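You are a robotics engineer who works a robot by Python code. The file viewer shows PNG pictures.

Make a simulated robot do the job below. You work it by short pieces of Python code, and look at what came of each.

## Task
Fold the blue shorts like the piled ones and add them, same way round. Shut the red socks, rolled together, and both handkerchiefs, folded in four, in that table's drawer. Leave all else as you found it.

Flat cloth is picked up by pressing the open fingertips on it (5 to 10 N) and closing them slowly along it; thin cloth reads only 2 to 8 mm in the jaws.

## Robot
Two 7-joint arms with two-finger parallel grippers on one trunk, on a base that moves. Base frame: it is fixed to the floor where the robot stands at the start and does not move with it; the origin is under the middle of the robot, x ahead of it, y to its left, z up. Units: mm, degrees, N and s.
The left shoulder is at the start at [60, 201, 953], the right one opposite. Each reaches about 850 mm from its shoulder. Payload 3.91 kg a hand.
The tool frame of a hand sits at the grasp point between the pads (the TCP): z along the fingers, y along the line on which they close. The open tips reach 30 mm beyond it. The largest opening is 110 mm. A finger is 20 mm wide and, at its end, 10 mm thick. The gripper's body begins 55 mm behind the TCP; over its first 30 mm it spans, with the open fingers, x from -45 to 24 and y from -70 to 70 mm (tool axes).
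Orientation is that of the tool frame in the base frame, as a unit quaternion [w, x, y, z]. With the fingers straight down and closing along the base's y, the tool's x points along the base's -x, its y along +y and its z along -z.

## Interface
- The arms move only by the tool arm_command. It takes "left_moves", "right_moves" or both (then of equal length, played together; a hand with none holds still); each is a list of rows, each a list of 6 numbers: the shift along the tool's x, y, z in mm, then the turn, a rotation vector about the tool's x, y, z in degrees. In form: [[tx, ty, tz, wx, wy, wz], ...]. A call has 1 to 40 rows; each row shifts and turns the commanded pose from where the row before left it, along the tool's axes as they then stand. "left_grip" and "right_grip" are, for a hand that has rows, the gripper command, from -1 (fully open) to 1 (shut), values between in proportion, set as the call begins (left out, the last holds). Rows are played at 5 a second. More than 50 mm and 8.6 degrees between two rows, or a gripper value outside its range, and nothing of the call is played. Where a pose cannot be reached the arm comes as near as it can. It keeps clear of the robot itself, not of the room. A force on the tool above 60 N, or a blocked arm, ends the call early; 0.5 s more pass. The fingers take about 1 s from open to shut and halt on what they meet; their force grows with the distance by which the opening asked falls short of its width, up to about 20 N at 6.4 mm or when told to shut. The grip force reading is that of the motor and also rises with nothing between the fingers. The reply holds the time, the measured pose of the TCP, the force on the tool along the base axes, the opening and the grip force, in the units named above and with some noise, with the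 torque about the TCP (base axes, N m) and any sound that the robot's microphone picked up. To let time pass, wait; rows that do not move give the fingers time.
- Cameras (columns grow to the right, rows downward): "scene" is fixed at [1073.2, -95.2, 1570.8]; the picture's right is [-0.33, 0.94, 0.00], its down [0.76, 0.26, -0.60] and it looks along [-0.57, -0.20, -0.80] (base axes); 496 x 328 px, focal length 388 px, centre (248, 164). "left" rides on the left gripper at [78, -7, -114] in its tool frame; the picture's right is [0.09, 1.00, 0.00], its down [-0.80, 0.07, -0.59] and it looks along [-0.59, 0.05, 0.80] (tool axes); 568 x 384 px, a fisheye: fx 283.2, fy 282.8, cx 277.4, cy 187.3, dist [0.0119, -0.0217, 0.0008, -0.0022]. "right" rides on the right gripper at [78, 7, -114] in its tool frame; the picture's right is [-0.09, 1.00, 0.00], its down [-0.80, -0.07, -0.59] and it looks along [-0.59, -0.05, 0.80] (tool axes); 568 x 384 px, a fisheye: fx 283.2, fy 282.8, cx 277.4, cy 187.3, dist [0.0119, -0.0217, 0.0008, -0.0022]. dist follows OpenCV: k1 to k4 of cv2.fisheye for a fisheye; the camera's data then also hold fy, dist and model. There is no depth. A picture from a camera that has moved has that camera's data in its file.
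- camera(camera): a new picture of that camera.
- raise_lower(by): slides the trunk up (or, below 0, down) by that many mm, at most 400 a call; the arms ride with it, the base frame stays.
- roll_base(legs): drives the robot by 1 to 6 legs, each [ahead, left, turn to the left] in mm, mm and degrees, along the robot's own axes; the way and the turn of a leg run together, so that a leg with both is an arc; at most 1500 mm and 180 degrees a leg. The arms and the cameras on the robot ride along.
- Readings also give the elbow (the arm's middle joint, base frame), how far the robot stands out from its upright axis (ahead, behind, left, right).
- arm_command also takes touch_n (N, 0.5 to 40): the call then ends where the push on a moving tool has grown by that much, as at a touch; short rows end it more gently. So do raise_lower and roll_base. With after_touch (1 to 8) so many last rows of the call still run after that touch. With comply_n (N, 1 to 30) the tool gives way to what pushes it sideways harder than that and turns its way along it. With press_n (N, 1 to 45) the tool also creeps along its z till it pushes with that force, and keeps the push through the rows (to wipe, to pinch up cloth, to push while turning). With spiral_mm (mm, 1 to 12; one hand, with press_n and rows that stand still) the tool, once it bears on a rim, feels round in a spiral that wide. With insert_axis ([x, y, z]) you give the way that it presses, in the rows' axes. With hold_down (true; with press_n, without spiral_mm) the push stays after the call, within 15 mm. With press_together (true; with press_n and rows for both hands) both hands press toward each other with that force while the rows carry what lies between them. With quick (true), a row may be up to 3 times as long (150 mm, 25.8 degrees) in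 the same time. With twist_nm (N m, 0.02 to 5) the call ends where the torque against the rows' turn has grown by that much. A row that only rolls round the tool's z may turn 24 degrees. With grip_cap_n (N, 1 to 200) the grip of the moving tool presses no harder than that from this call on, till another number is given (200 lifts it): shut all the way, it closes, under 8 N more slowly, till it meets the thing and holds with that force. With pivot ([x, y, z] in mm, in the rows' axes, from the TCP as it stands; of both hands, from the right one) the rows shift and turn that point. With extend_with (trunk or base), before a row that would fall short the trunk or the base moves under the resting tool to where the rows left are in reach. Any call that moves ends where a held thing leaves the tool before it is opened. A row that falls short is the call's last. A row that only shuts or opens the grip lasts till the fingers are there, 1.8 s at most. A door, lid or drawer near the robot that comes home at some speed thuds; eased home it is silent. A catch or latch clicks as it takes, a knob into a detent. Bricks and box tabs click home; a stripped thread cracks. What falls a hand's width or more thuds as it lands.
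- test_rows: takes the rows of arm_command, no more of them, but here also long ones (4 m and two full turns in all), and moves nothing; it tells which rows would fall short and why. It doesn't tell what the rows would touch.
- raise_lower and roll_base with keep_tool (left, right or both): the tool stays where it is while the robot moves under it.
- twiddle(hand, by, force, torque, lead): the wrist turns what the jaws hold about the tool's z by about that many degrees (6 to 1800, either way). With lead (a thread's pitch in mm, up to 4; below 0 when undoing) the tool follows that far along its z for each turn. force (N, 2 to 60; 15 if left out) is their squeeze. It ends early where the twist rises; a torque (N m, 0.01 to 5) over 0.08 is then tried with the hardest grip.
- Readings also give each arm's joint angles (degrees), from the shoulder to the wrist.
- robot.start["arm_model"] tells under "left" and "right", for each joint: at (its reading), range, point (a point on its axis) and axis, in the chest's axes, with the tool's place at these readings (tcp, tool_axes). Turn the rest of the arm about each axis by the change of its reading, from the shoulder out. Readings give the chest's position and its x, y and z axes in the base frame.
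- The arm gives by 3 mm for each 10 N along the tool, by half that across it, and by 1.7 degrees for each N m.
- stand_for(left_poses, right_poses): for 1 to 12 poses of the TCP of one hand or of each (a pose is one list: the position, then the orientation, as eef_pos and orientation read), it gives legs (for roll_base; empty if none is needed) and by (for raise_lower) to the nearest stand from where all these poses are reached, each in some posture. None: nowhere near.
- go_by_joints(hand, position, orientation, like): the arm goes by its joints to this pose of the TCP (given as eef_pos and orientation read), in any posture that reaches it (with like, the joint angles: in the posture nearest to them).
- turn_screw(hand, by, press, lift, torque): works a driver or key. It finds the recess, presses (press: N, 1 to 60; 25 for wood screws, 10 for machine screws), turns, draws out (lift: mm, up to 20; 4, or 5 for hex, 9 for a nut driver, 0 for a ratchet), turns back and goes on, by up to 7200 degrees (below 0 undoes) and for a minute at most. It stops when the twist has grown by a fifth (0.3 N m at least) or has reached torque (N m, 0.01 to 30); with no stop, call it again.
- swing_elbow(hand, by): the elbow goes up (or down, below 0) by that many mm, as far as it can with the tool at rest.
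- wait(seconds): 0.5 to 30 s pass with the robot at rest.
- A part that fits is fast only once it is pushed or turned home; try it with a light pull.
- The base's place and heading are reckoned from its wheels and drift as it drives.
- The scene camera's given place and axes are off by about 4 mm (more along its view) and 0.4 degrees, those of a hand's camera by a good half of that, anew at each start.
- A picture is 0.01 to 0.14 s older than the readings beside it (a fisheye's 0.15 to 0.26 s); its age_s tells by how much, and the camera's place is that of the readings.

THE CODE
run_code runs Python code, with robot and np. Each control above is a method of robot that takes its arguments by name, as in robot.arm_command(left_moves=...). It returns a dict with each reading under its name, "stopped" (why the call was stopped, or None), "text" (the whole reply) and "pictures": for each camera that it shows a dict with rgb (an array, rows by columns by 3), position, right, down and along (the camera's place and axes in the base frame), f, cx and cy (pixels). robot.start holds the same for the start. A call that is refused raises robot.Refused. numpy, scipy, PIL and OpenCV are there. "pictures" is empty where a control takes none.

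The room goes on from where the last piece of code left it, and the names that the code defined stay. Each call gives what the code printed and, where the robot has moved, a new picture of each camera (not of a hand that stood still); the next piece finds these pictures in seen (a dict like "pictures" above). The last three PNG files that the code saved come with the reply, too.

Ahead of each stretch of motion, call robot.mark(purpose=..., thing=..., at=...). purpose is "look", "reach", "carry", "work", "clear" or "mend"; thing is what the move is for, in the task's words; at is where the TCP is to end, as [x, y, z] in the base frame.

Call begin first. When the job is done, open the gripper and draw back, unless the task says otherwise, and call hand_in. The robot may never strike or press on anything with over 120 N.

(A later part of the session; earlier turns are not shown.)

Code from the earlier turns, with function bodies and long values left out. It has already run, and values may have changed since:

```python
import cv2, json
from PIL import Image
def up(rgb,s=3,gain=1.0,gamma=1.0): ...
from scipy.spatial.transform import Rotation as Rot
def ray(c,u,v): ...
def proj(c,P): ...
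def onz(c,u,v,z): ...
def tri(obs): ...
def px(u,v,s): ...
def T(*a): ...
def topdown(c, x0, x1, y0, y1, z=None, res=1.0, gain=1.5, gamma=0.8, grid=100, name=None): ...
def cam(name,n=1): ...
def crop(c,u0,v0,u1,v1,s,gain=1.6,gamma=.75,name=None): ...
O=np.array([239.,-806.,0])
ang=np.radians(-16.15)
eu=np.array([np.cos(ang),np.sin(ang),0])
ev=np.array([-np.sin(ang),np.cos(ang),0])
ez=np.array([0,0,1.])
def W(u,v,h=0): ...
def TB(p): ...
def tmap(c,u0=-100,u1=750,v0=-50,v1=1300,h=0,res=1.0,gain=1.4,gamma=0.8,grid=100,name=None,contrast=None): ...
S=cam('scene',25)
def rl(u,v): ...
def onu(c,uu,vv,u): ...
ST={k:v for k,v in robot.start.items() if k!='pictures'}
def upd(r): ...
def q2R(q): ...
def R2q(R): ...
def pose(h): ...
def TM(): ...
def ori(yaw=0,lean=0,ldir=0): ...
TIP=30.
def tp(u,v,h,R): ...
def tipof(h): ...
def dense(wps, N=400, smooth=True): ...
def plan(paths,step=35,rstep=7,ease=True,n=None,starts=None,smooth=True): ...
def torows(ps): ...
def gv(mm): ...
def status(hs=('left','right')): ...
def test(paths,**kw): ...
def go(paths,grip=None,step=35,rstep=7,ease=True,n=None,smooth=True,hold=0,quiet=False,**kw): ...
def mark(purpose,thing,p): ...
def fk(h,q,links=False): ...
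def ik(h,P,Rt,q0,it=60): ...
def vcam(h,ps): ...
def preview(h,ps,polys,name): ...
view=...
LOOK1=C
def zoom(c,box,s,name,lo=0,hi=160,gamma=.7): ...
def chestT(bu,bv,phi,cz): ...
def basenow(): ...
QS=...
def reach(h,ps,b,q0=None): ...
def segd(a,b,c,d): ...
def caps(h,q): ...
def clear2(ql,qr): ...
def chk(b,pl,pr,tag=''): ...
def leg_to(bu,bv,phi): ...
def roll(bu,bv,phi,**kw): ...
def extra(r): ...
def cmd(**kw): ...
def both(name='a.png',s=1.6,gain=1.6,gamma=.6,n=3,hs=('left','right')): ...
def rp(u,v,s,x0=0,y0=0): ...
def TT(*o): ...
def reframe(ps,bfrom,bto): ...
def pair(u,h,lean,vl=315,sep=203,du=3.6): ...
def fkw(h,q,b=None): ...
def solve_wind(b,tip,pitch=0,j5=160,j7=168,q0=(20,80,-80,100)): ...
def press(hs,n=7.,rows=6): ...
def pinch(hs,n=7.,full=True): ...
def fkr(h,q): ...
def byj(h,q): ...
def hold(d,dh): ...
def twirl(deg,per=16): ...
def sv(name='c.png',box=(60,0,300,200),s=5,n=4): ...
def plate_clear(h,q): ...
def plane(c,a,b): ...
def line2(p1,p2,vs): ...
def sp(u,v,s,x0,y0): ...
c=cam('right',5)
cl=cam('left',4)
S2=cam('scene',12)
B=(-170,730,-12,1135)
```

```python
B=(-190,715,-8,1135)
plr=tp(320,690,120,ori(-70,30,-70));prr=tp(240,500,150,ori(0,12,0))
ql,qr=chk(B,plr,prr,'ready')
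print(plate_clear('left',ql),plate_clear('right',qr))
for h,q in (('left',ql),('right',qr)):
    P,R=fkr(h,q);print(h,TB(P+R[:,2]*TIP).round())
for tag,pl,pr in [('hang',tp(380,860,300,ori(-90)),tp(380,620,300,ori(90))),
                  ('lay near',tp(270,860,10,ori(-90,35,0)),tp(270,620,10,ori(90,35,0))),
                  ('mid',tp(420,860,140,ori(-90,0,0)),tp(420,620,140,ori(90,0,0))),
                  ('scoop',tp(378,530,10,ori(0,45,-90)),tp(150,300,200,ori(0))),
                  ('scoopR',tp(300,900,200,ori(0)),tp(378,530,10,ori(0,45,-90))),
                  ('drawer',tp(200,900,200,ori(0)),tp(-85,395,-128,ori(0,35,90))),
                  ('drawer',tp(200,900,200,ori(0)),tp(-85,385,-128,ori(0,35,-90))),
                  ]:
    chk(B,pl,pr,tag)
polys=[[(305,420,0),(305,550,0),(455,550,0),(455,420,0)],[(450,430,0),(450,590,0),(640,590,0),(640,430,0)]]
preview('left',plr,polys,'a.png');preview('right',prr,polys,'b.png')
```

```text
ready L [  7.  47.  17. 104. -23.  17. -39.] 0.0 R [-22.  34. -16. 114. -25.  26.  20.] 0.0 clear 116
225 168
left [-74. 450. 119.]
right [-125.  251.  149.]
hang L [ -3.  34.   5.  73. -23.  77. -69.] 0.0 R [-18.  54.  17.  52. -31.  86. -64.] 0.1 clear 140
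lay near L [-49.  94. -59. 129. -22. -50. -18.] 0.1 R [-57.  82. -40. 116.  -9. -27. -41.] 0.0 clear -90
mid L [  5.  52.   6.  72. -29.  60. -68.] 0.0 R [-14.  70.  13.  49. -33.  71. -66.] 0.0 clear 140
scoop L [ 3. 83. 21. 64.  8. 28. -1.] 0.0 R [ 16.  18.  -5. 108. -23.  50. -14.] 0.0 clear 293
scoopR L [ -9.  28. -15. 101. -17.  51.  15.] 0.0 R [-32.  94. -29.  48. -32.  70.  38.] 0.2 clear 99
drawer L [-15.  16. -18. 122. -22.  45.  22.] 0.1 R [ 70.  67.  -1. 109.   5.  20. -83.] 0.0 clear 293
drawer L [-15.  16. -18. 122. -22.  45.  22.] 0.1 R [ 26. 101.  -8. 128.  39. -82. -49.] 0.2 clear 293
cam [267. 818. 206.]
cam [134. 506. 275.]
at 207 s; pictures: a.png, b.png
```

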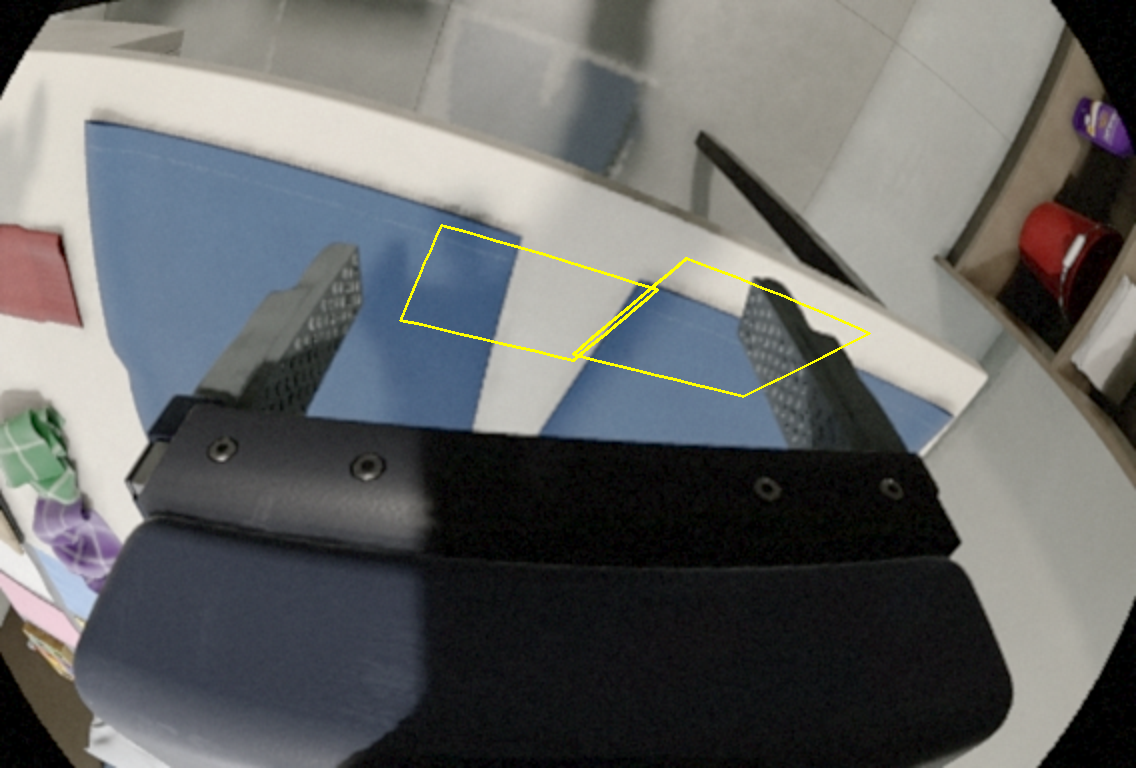

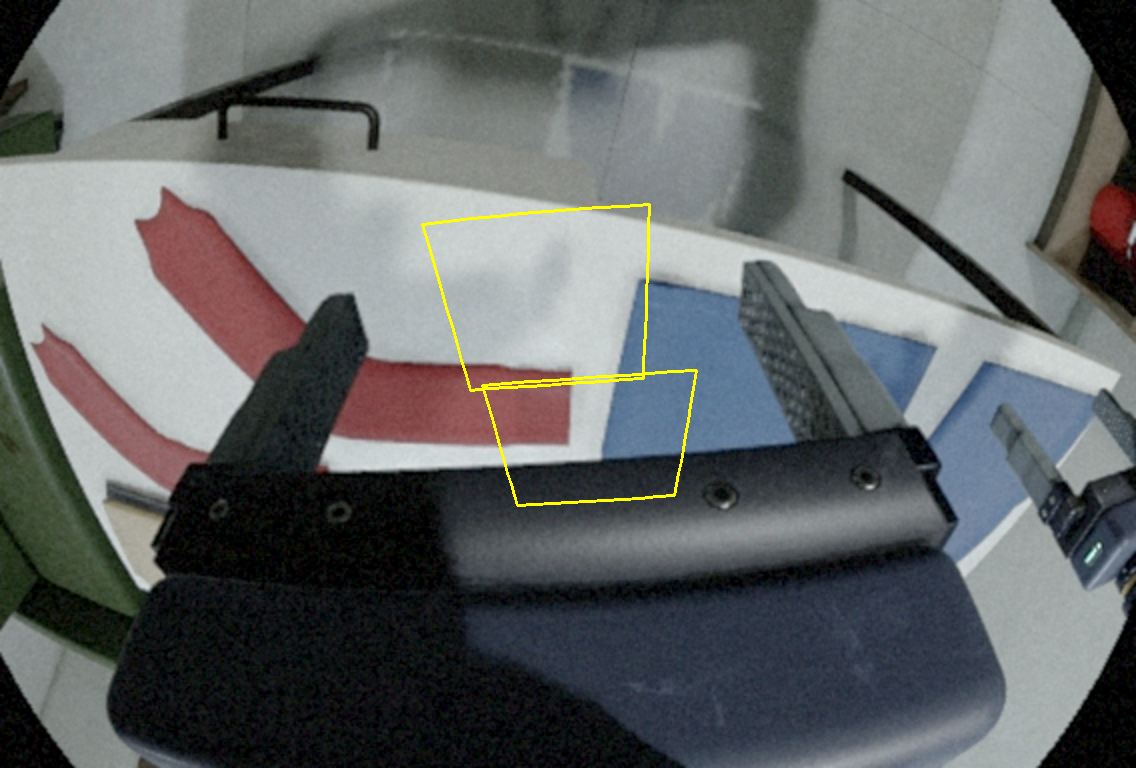

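```python
mark('reach','green handkerchief',prr[0])
byj('right',qr)
mark('reach','green handkerchief',plr[0])
byj('left',ql)
roll(*B[:3])
status()
both('a.png')
```

```text
right tip [-125.5  251.   149.1] F [0.3, -0.8, 0.1] gap 37.7 grip 0.0 q [-22.  34. -16. 115. -26.  26.  22.]
  t 210.1 base [-206.8, -257.9, -16.0] chest z 1135.4
  left tip [-74.6 449.3 119.5] F [0.3, 0.6, -0.3] gap 35.9 grip 0.0 q [  7.  47.  17. 105. -22.  16. -40.]
  t 214.1 base [-206.8, -257.9, -16.0] chest z 1134.7
leg [368.7 338.8  -8.1]
base [-191.6  717.    -7.9 1134.7]
  left tip [320.6 695.9 119.1] F [0.3, 0.0, -0.8] gap 35.9 grip 0.1 q [  6.  47.  17. 105. -22.  16. -40.]
  right tip [243.5 505.7 148.8] F [0.3, -0.6, 0.4] gap 37.7 grip 0.1 q [-22.  34. -16. 114. -26.  26.  22.]
  t 217.3 base [254.4, -64.0, -24.0] chest z 1134.7
at 217 s; pictures: scene, right, left, a.png
```

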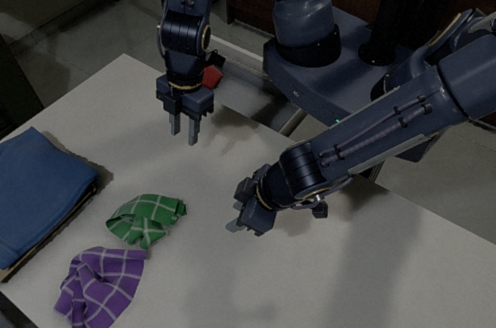

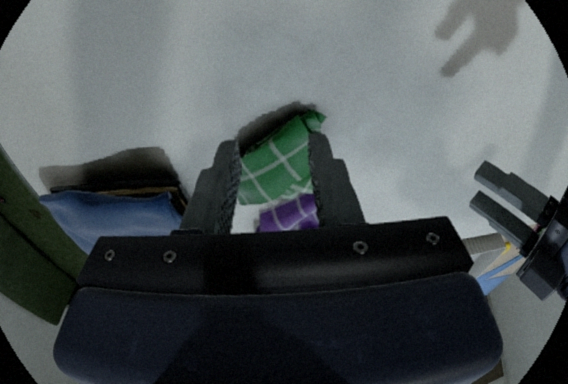

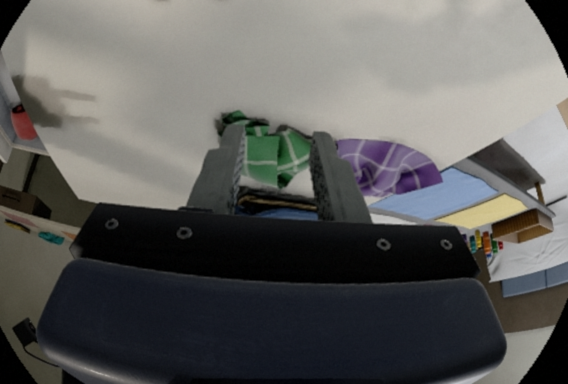

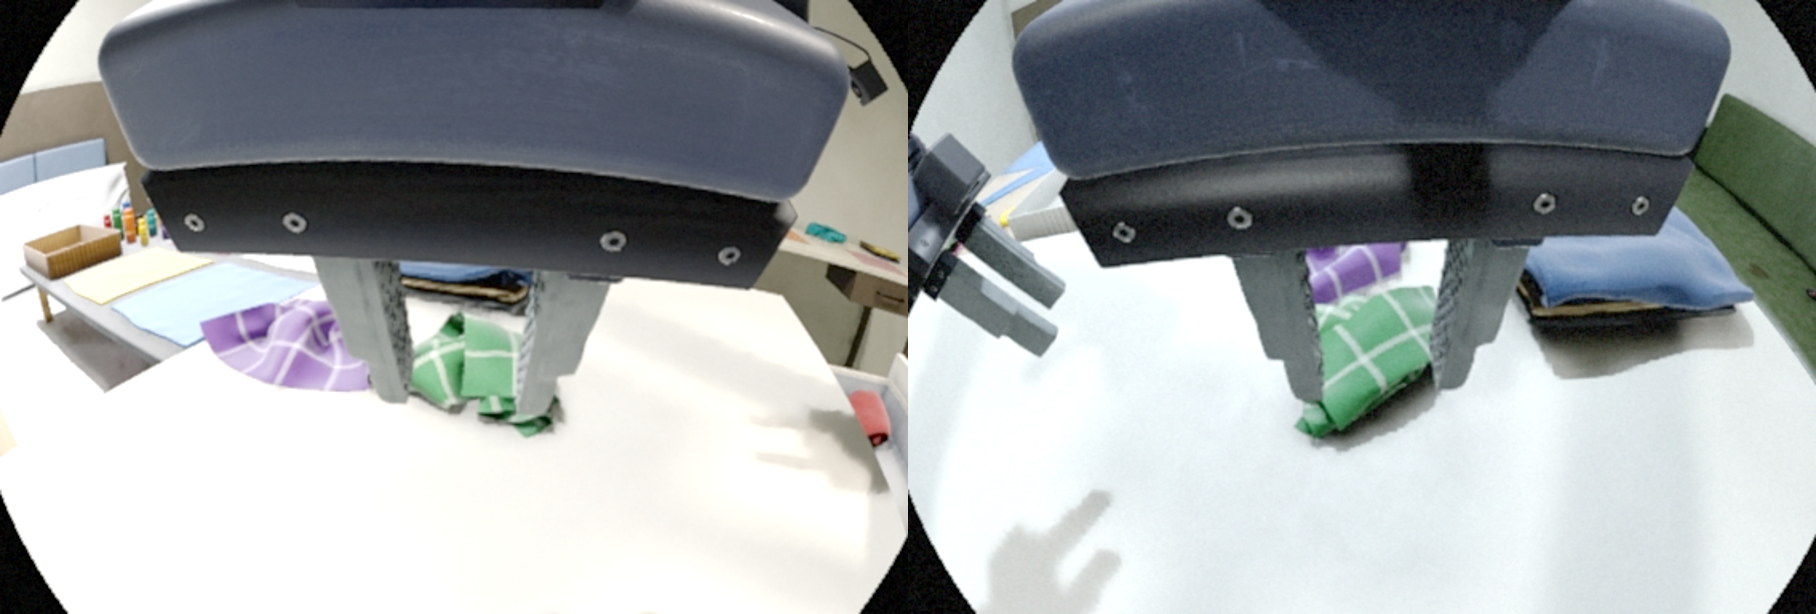

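```python
GL=cam('left',10);GR=cam('right',10)
zoom(GL,(230,170,370,290),8,'a.png',hi=150)
zoom(GR,(220,160,360,290),8,'b.png',hi=130)
zoom(GL,(110,160,260,260),8,'c.png',hi=160)
```

```text
at 217 s; pictures: a.png, b.png, c.png
```

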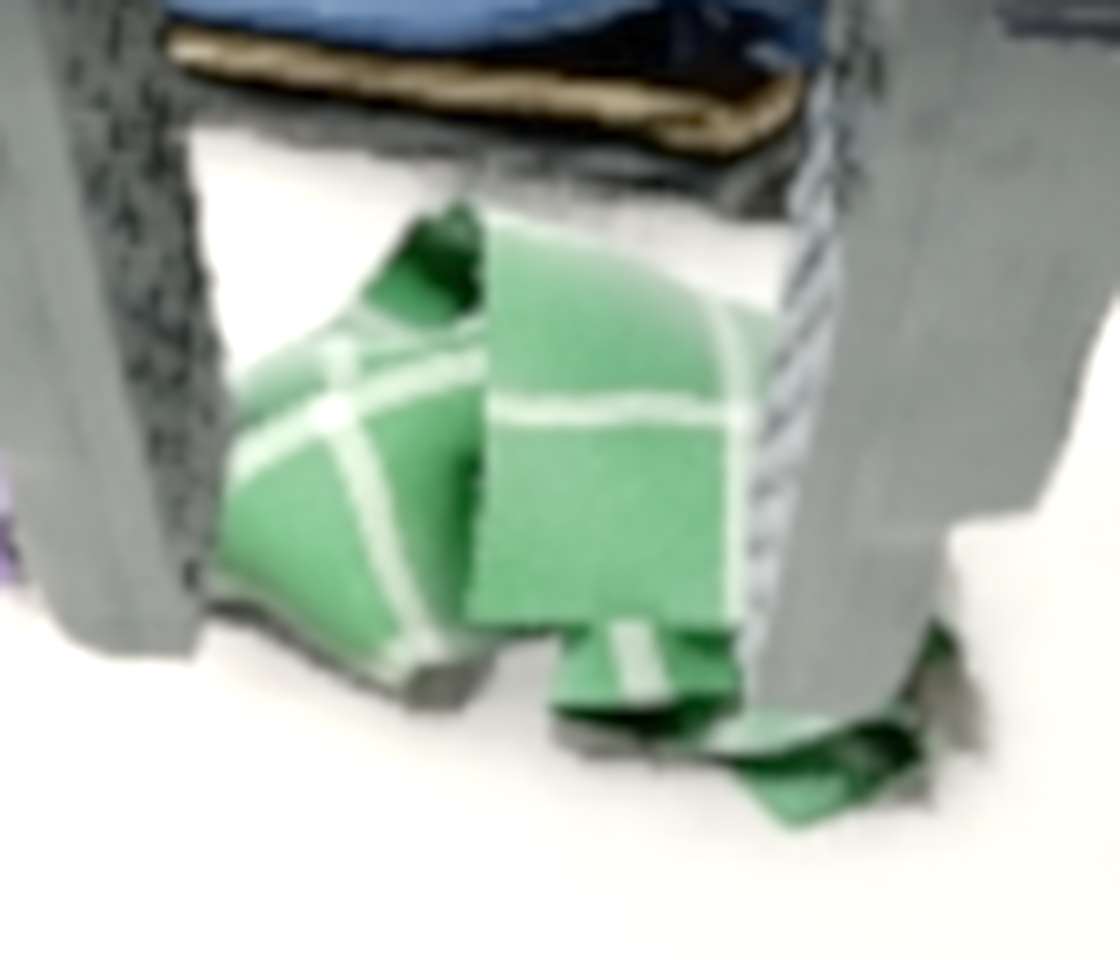

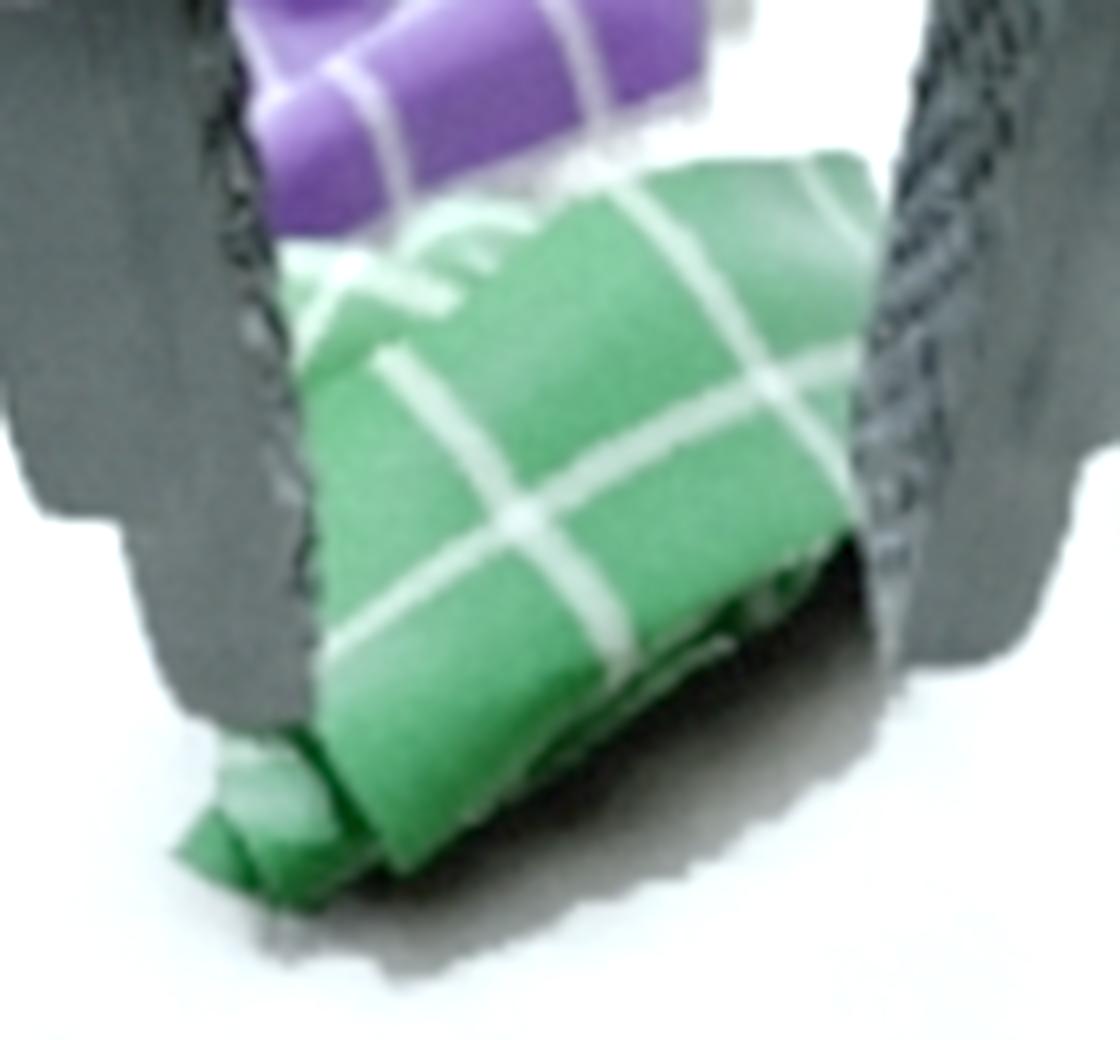

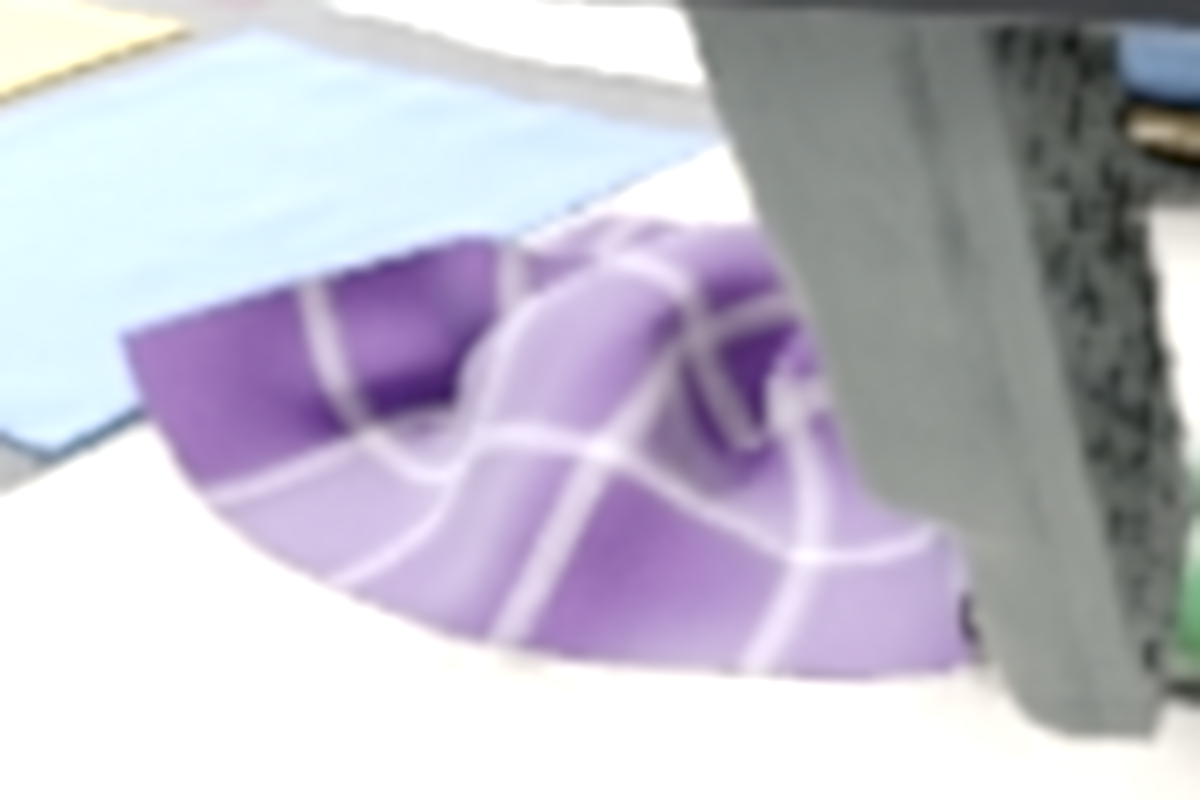

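```python
s_=lambda a,b:(S2,*sp(a,b,7,40,180))
l_=lambda a,b:(GL,*rp(a,b,8,230,170))
r_=lambda a,b:(GR,*rp(a,b,8,220,160))
lp=lambda a,b:(GL,*rp(a,b,8,110,160))
k_=lambda a,b:(LOOK1,*rp(a,b,2))
print('A corner');TT(s_(900,324),l_(468,624))
print('line1 at edge');TT(s_(790,281),l_(488,410),r_(388,348))
print('cross');TT(s_(825,167),l_(738,412),r_(520,520))
print('line2 at edge');TT(s_(643,234),r_(617,183))
print('cross2');TT(s_(688,146),r_(768,383))
print('flap near end');TT(s_(972,132),r_(402,872))
print('low corner');TT(s_(1028,238),l_(795,828),r_(172,852))
print('B?');TT(s_(888,368),l_(405,685))
print('under fold');TT(s_(925,308),l_(552,708))
print('X cross');TT(s_(738,356),l_(332,410))
print('purple far corner');TT(lp(122,333),k_(98,470))
print('purple edge lines');TT(s_(700,686),lp(762,672));TT(s_(642,838),lp(505,645));TT(s_(528,980),lp(335,585))
print('purple cross');TT(s_(581,661),lp(808,557));TT(s_(535,750),lp(608,450))
print('purple near fold');TT(s_(742,550),lp(945,528))
```

```text
A corner
[381.4 543.7   6.7] [9.0, 9.0]
line1 at edge
[394.9 519.9  32.7] [8.4, 7.3, 3.2]
cross
[358.3 500.7  32.2] [8.7, 6.6, 3.7]
line2 at edge
[410.8 481.4  55.9] [5.0, 5.0]
cross2
[376.9 462.3  43.7] [4.7, 4.7]
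flap near end
[311.2 519.3  20.4] [4.9, 4.9]
low corner
[327.  554.7  -3.6] [10.0, 8.2, 4.3]
B?
[391.1 545.   -7.3] [9.5, 9.5]
under fold
[368.  538.7  -8.5] [8.9, 8.9]
X cross
[421.8 516.7  21.3] [7.8, 7.8]
purple far corner
[683.6 584.9  16.3] [4.6, 4.6]
purple edge lines
[498.2 569.9 -10.2] [9.5, 9.5]
[540.  591.4  -6.3] [10.8, 10.8]
[585.6 594.   -7.1] [11.2, 11.2]
purple cross
[513.9 536.6  -7.9] [9.7, 9.7]
[542.4 557.9  16.9] [10.1, 10.1]
purple near fold
[465.  561.5  22.2] [5.9, 5.9]
at 217 s; pictures: none, as the robot has not moved
```

```python
S3=cam('scene',10)
def fingers(h):
    p,R=pose(h);g=ST[h+'_finger_gap']/2
    out=[]
    for sy in (-1,1):
        out.append([p+R@np.array([x,sy*y,TIP]) for x,y in ((-7,g),(7,g),(7,g+8),(-7,g+8))])
    return np.array(out)
def ovl(c,box,s,name,polys,gain=2.4):
    im=np.array(crop(c,*box,s,gain=gain,gamma=.7)).copy()
    for q in polys:
        uv=(proj(c,np.array(q))-[box[0],box[1]]+.5)*s-.5
        cv2.polylines(im,[uv.astype(np.int32)],True,(255,255,0),1)
    Image.fromarray(im).save(name)
ovl(S3,(150,100,290,250),7,'a.png',list(fingers('left'))+list(fingers('right')))
print(O,eu,ev,ang)
```

```text
[ 239. -806.    0.] [ 0.96053679 -0.27815299  0.        ] [0.27815299 0.96053679 0.        ] -0.28187067419708417
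at 217 s; pictures: a.png
```

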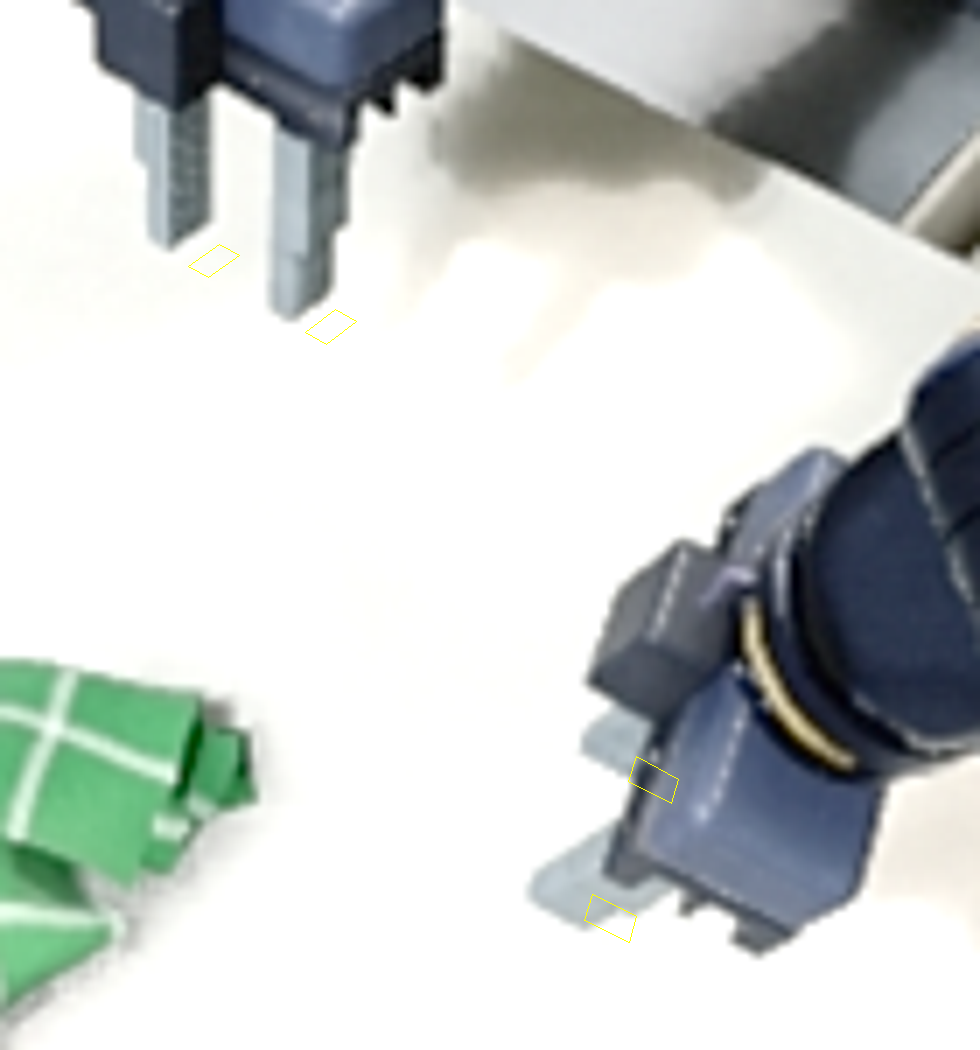

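```python
from scipy.optimize import least_squares
def smove(c,x):
    c=dict(c);Rz=Rot.from_euler('z',x[2],degrees=True).as_matrix();piv=W(350,600,0)
    c['position']=piv+Rz@(np.array(c['position'])-piv)+eu*x[0]+ev*x[1]+ez*x[3]
    for k in ('right','down','along'): c[k]=Rz@np.array(c[k])
    return c
FT=np.array([f.mean(0) for h in ('right','left') for f in fingers(h)])
FP=np.array([sp(a,b,7,150,100) for a,b in [(180,232),(301,300),(608,762),(563,903)]])
obs=[[s_(900,324),l_(468,624)],[s_(790,281),l_(488,410),r_(388,348)],[s_(825,167),l_(738,412),r_(520,520)],[s_(643,234),r_(617,183)],[s_(688,146),r_(768,383)],
[s_(972,132),r_(402,872)],[s_(1028,238),l_(795,828),r_(172,852)],[s_(888,368),l_(405,685)],[s_(925,308),l_(552,708)],[s_(738,356),l_(332,410)],
[s_(700,686),lp(762,672)],[s_(642,838),lp(505,645)],[s_(528,980),lp(335,585)],[s_(581,661),lp(808,557)],[s_(535,750),lp(608,450)]]
def triv(o):
    A=np.zeros((3,3));b=np.zeros(3);L=[]
    for c,u,v in o:
        d=ray(c,u,v);M=np.eye(3)-np.outer(d,d);A+=M;b+=M@c['position'];L.append((M,c['position']))
    p=np.linalg.solve(A,b);return p,np.concatenate([M@(p-o_) for M,o_ in L])
def res(x):
    c=smove(S2,x);r=[((proj(c,FT)-FP)*2).ravel()]
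    for o in obs: r.append(triv([(c,*o[0][1:])]+o[1:])[1])
    r.append([x[2]*2,x[3]*.5])
    return np.concatenate(r)
f=least_squares(res,[0,0,0,0.]);DR=f.x;print(DR.round(2),np.abs(f.fun).max().round(1),f.fun[:8].round(1))
SG=smove(S2,DR)
for o in obs: TT((SG,*o[0][1:]),*o[1:])
def scn(n=8): return smove(cam('scene',n),DR)
```

```text
[ 3.68 18.54  1.71  3.62] 4.7 [ 4.4 -0.   1.7 -0.3  0.  -2.8 -0.9 -4.7]
[381.7 556.8   9.9] [2.1, 2.1]
[396.6 524.8  29.4] [2.2, 2.0, 3.9]
[359.9 505.2  29.1] [1.0, 1.7, 2.5]
[416.1 486.4  47. ] [1.8, 1.8]
[382.  466.3  34.2] [1.6, 1.6]
[314.4 524.1  10.6] [0.4, 0.4]
[328.2 559.6  -6.6] [1.5, 3.2, 3.1]
[391.5 557.9  -4.2] [2.3, 2.3]
[368.6 552.   -4.7] [2.2, 2.2]
[422.1 529.4  22.6] [0.4, 0.4]
[497.9 582.  -10. ] [0.2, 0.2]
[539.7 603.3  -7.1] [0.6, 0.6]
[585.7 606.   -8.8] [0.2, 0.2]
[514.2 548.6  -8.4] [0.2, 0.2]
[542.4 569.8  15.7] [0.1, 0.1]
at 217 s; pictures: none, as the robot has not moved
```

```python
def scoopR(ldir,lean,camside):
    # closing axis in the vertical plane of the lean; camside +1: camera to the right of the pointing direction
    return ori(ldir+90 if camside>0 else ldir-90,lean,ldir)
Rs=scoopR(-105,55,1)
print((TM().T@Rs).round(2))
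G=np.array([381,538,22.])
zt=TM().T@Rs[:,2]
fw=np.array([np.cos(np.radians(-105)),np.sin(np.radians(-105)),0])
pre=G-fw*48+[0,0,12]
P=[tp(*(pre-fw*30+[0,0,45]),scoopR(-100,45,1)),tp(*pre,Rs)]
r=test({'left':P+[tp(*G,Rs)]})
print(reach('left',P[-1],basenow(),ST['left_joint angles']))
preview('left',P[-1],[[(382,557,14),(397,525,33),(360,505,33),(345,540,14)]],'a.png')
```

```text
[[-0.97  0.15 -0.21]
 [ 0.26  0.55 -0.79]
 [ 0.   -0.82 -0.57]]
every row is in reach
(array([ 10.90878762,  87.30059929,  26.76717286,  48.82937202,
         8.05230744,  55.8034428 , -17.91617721]), np.float64(0.04739506157313399), np.float64(0.006515823245797662))
cam [349. 715. 122.]
at 217 s; pictures: scene, a.png
```

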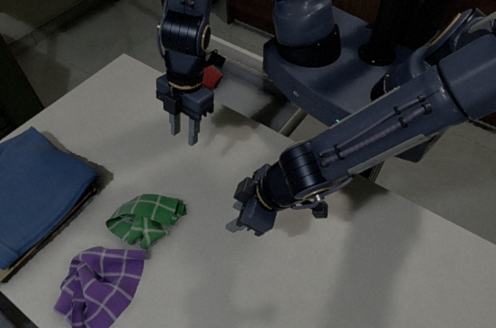

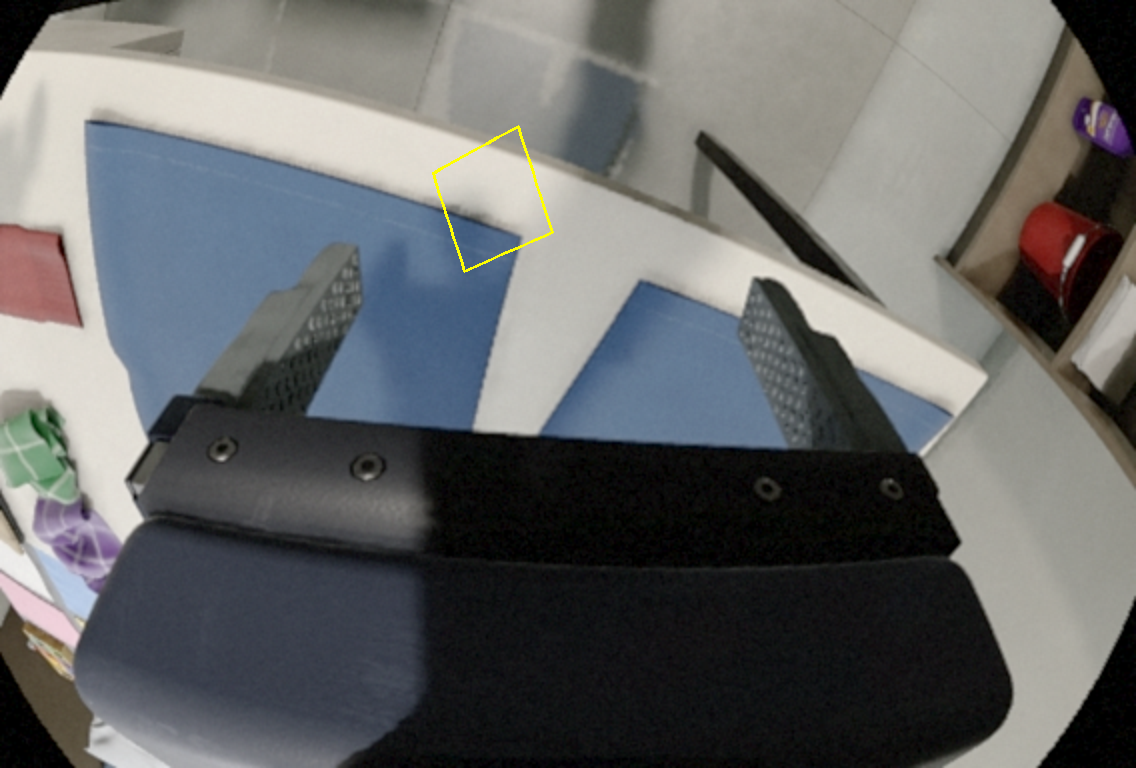

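```python
mark('reach','green handkerchief',tp(*G,Rs)[0])
go({'left':P},grip={'left':38})
GL2=cam('left',8);view(GL2,2,name='a.png')
SG2=scn();sv('b.png',(90,170,250,290),7)
```

```text
left tip [393.5 584.9  34.9] F [0.3, 0.1, -0.6] gap 38.7 grip 0.0 q [ 10.  86.  26.  50.   9.  56. -18.]
  t 221.1 base [254.5, -64.0, -24.0] chest z 1134.7
at 221 s; pictures: scene, left, a.png, b.png
```

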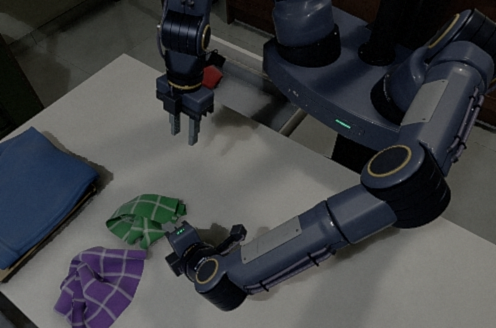

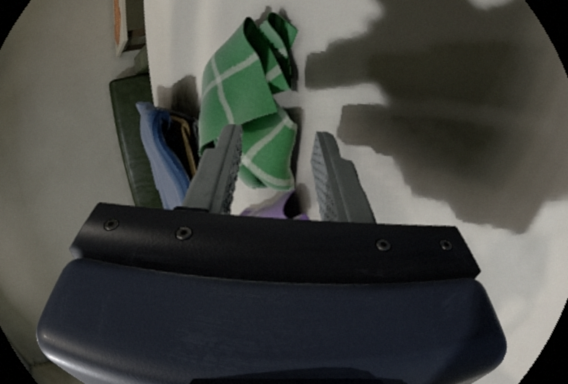

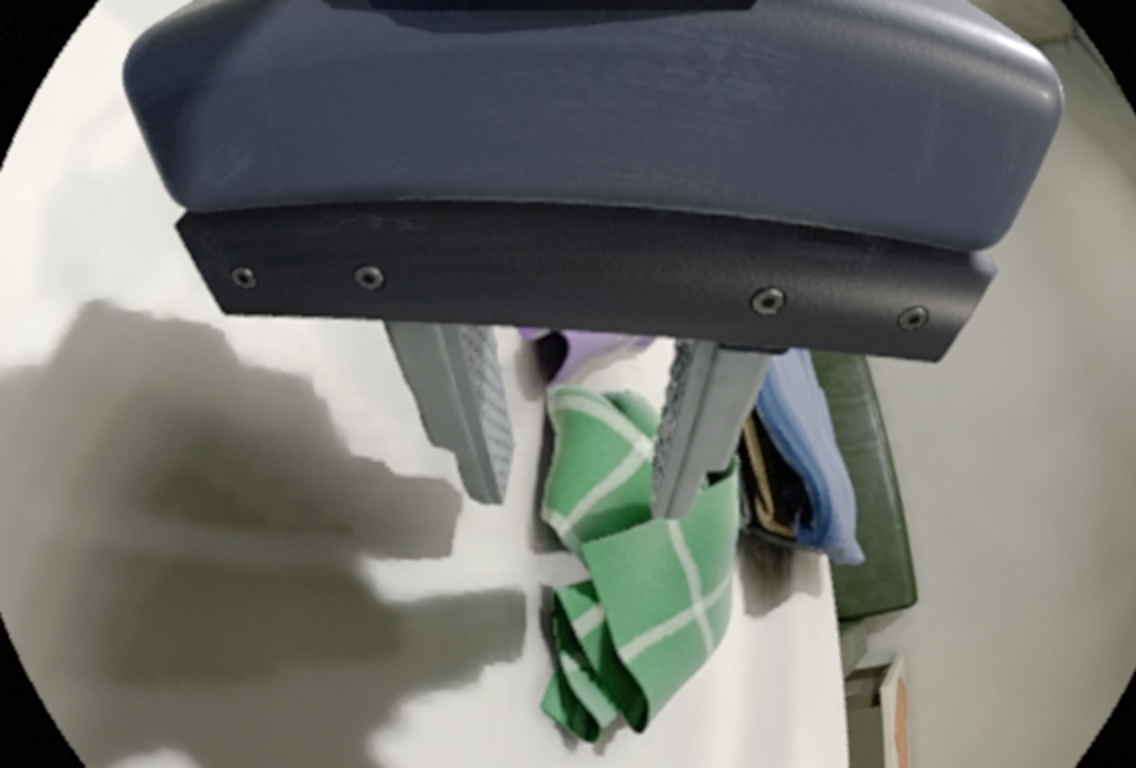

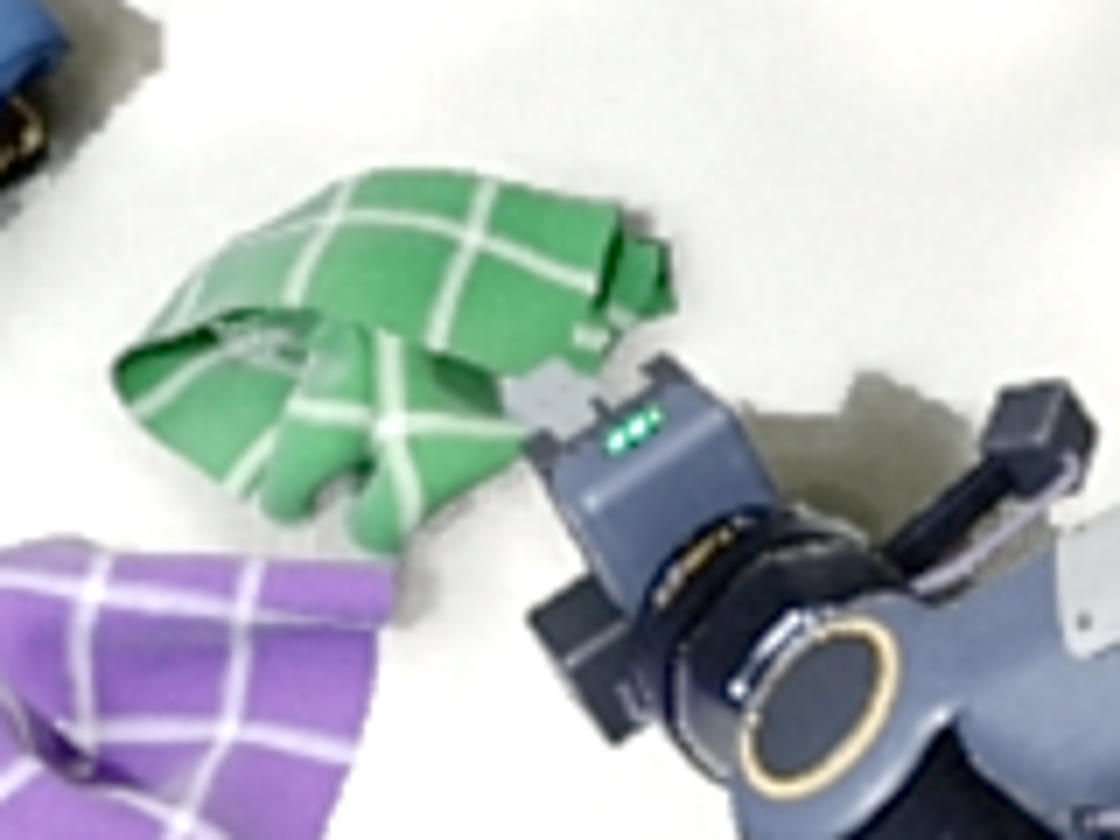

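```python
zoom(GL2,(230,170,390,384),5,'a.png',hi=140)
l2=lambda a,b:(GL2,*rp(a,b,2))
g_=lambda a,b:(SG,*sp(a,b,7,40,180))
for nm,o in [('A',[g_(900,324),l_(468,624),l2(582,543)]),('line1',[g_(790,281),l_(488,410),r_(388,348),l2(670,517)]),('cross',[g_(825,167),l_(738,412),r_(520,520),l2(700,611)]),
 ('edge line',[g_(945,215),l2(622,657)]),('near end',[g_(972,132),r_(402,872),l2(643,733)]),('under',[g_(925,308),l_(552,708),l2(556,589)]),('B',[g_(888,368),l_(405,685),l2(545,517)]),('low',[g_(1028,238),l_(795,828),r_(172,852),l2(543,707)])]:
    print(nm,end=' ');TT(*o)
print('hand cams only');TT(l_(468,624),l2(582,543));TT(l_(488,410),r_(388,348),l2(670,517));TT(r_(172,852),l2(543,707))
# finger tips in the picture
for f in fingers('left'): print(((np.array([567,383])-proj(GL2,f)+.5)*2).round())
```

```text
A [380.9 557.   11.7] [1.0, 3.4, 2.5]
line1 [394.1 524.8  30.9] [2.8, 3.3, 4.4, 5.3]
cross [357.5 505.7  30.9] [2.2, 3.0, 3.1, 5.2]
edge line [341.2 540.4  14.9] [3.0, 3.0]
near end [311.5 524.6  13.1] [3.5, 1.6, 4.4]
under [367.3 552.1  -3.7] [1.2, 3.5, 2.8]
B [391.2 558.   -2.6] [1.5, 3.2, 1.8]
low [326.5 559.9  -5.3] [1.3, 3.5, 3.9, 3.9]
hand cams only
[375.8 574.2  23.3] [2.2, 2.2]
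[393.5 524.   31.5] [4.4, 4.0, 4.4]
[325.4 559.7  -2.1] [3.2, 3.2]
[[650. 460.]
 [649. 503.]
 [677. 504.]
 [677. 462.]]
[[520. 450.]
 [513. 492.]
 [486. 489.]
 [494. 448.]]
at 221 s; pictures: a.png
```

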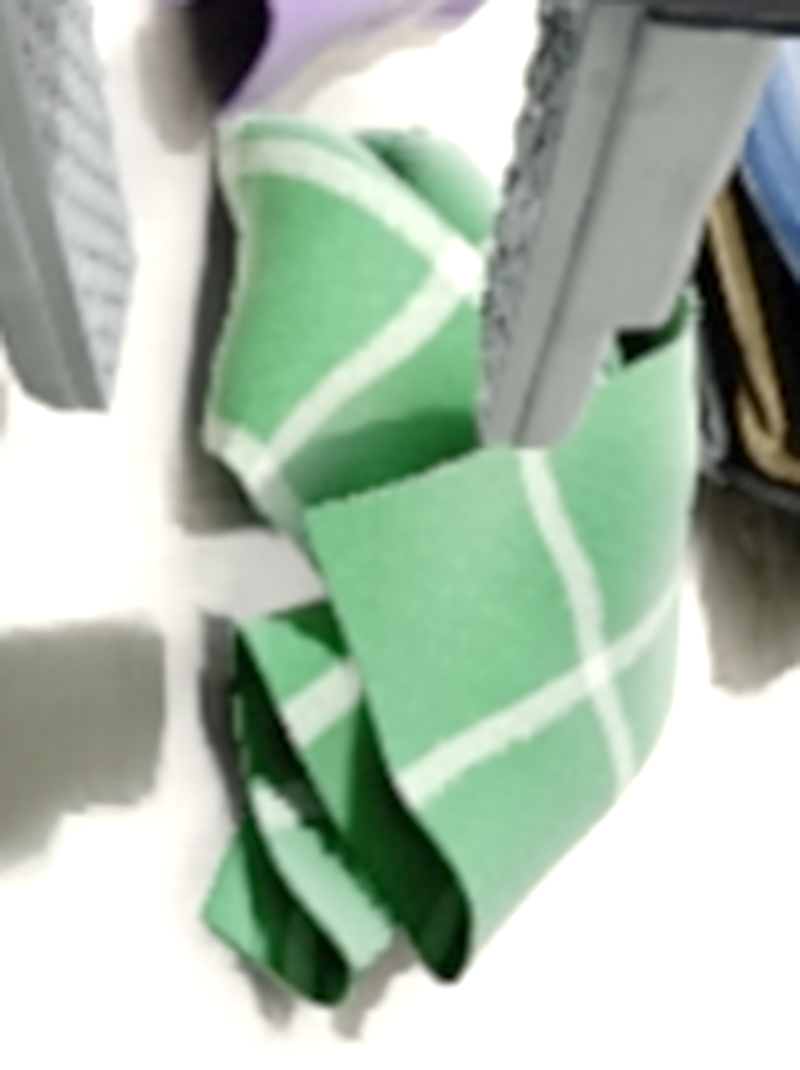

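```python
G=np.array([374,536,22.5])
go({'left':[tp(*(G-fw*24+[0,0,1.5]),Rs),tp(*G,Rs)]},step=14)
c=cam('left',5);zoom(c,(200,150,400,360),5,'a.png',hi=140)
```

```text
left tip [374.3 535.9  22.5] F [0.5, 0.6, -0.9] gap 38.7 grip 0.0 q [  6.  89.  27.  51.  10.  50. -17.]
  t 222.6 base [254.5, -64.0, -24.0] chest z 1134.7
at 223 s; pictures: scene, left, a.png
```

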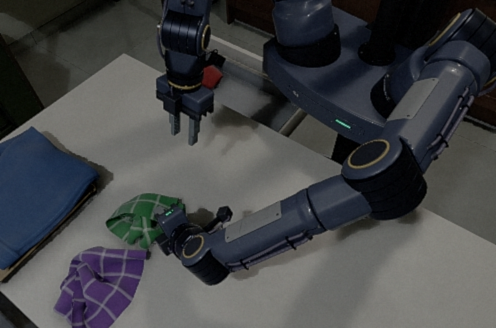

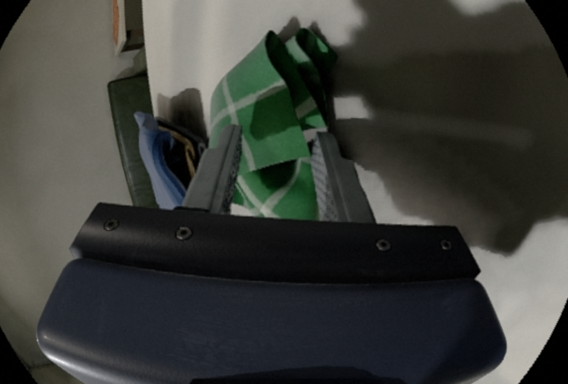

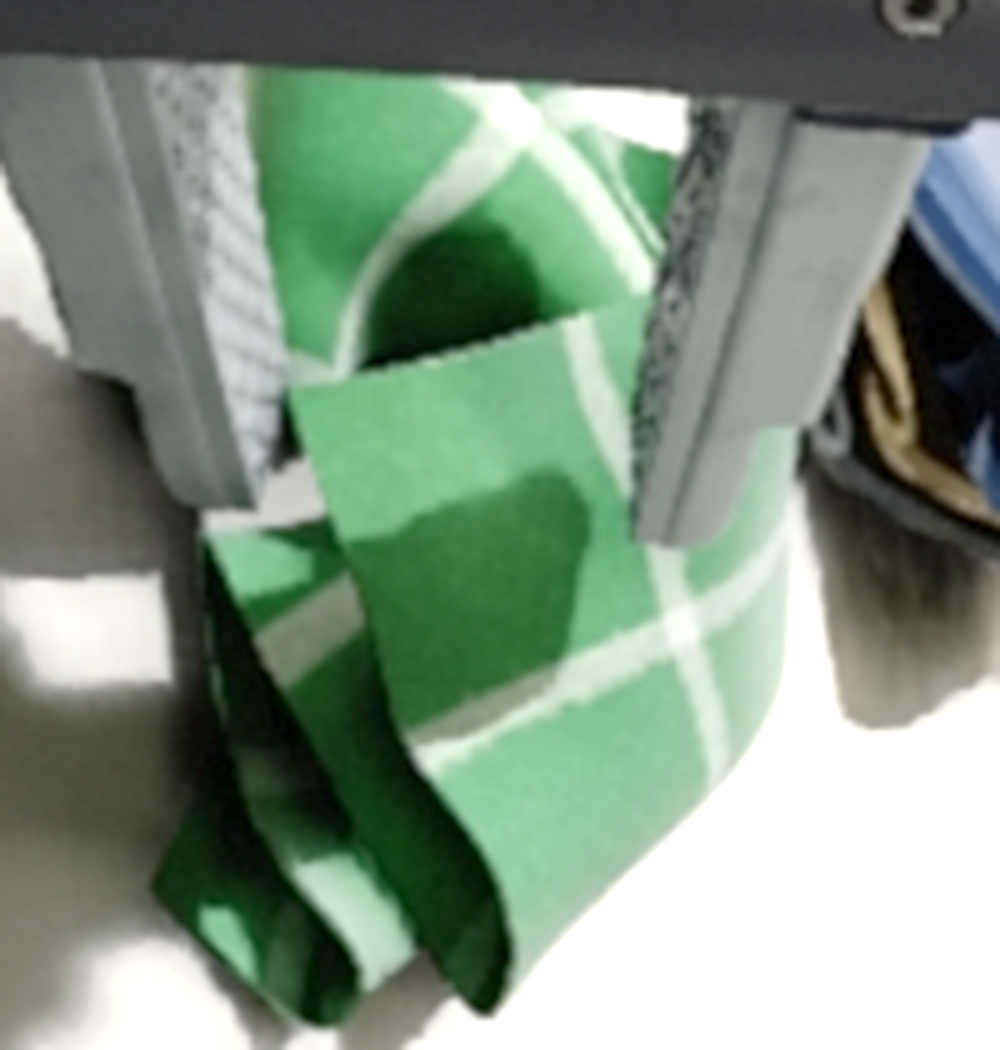

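```python
GL3=c
a2=lambda a,b:(GL2,*rp(a,b,5,230,170));a3=lambda a,b:(GL3,*rp(a,b,5,200,150))
p,R=pose('left')
def tool(h,P): 
    p,R=pose(h);return (R.T@(P-p)-[0,0,TIP]).round(1)
for nm,o in [('A',[a2(305,510),a3(290,388)]),('line1',[a2(533,450),a3(577,317)]),('cross',[a2(597,672),a3(683,625)]),('edge line',[a2(402,795),a3(418,760)]),('under',[a2(238,625),a3(205,540)])]:
    P_,e=tri(o);print(nm,TB(P_).round(1),e,'tool',tool('left',P_))
for nm,o in [('A',[g_(900,324),a2(305,510),a3(290,388)]),('line1',[g_(790,281),a2(533,450),a3(577,317)])]:
    P_,e=tri(o);print(nm,TB(P_).round(1),e,'tool',tool('left',P_))
g=ST['left_finger_gap']/2
for x in (-10,10):
  for y in (g,-g):
    q=p+R@np.array([x,y,TIP]);print(x,y,((np.array([567,383])-proj(GL3,q)-[200,150]+.5)*5).round())
```

```text
A [380.4 549.7   9.2] [0.2, 0.2] tool [-2.4 19.4 -4.5]
line1 [386.1 532.8  38. ] [0.3, 0.3] tool [-12.2 -12.7  -9. ]
cross [354.2 497.6  29.6] [1.0, 1.0] tool [  9.7 -30.1  30.4]
edge line [338.  530.3  10.1] [0.5, 0.5] tool [33.6  1.6 19.3]
under [364.8 549.8  -4.2] [0.1, 0.1] tool [12.7 28.1  6.4]
A [379.6 554.7  12.2] [1.7, 0.2, 1.5] tool [ -0.3  19.6 -10. ]
line1 [391.1 524.6  32. ] [5.5, 3.7, 2.0] tool [-19.1 -11.7  -0.1]
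-10 19.35 [302. 354.]
-10 -19.35 [624. 378.]
10 19.35 [277. 503.]
10 -19.35 [619. 530.]
at 223 s; pictures: none, as the robot has not moved
```

```python
G2=G+fw*14+[1,0,4]
go({'left':[tp(*G2,Rs)]},n=2)
c=cam('left',5);zoom(c,(200,150,400,360),5,'a.png',hi=140)
```

```text
left tip [371.  522.1  26.7] F [0.4, 0.3, -0.8] gap 38.7 grip 0.0 q [  5.  90.  27.  51.  10.  49. -16.]
  t 223.8 base [254.5, -64.0, -24.0] chest z 1134.7
at 224 s; pictures: scene, left, a.png
```

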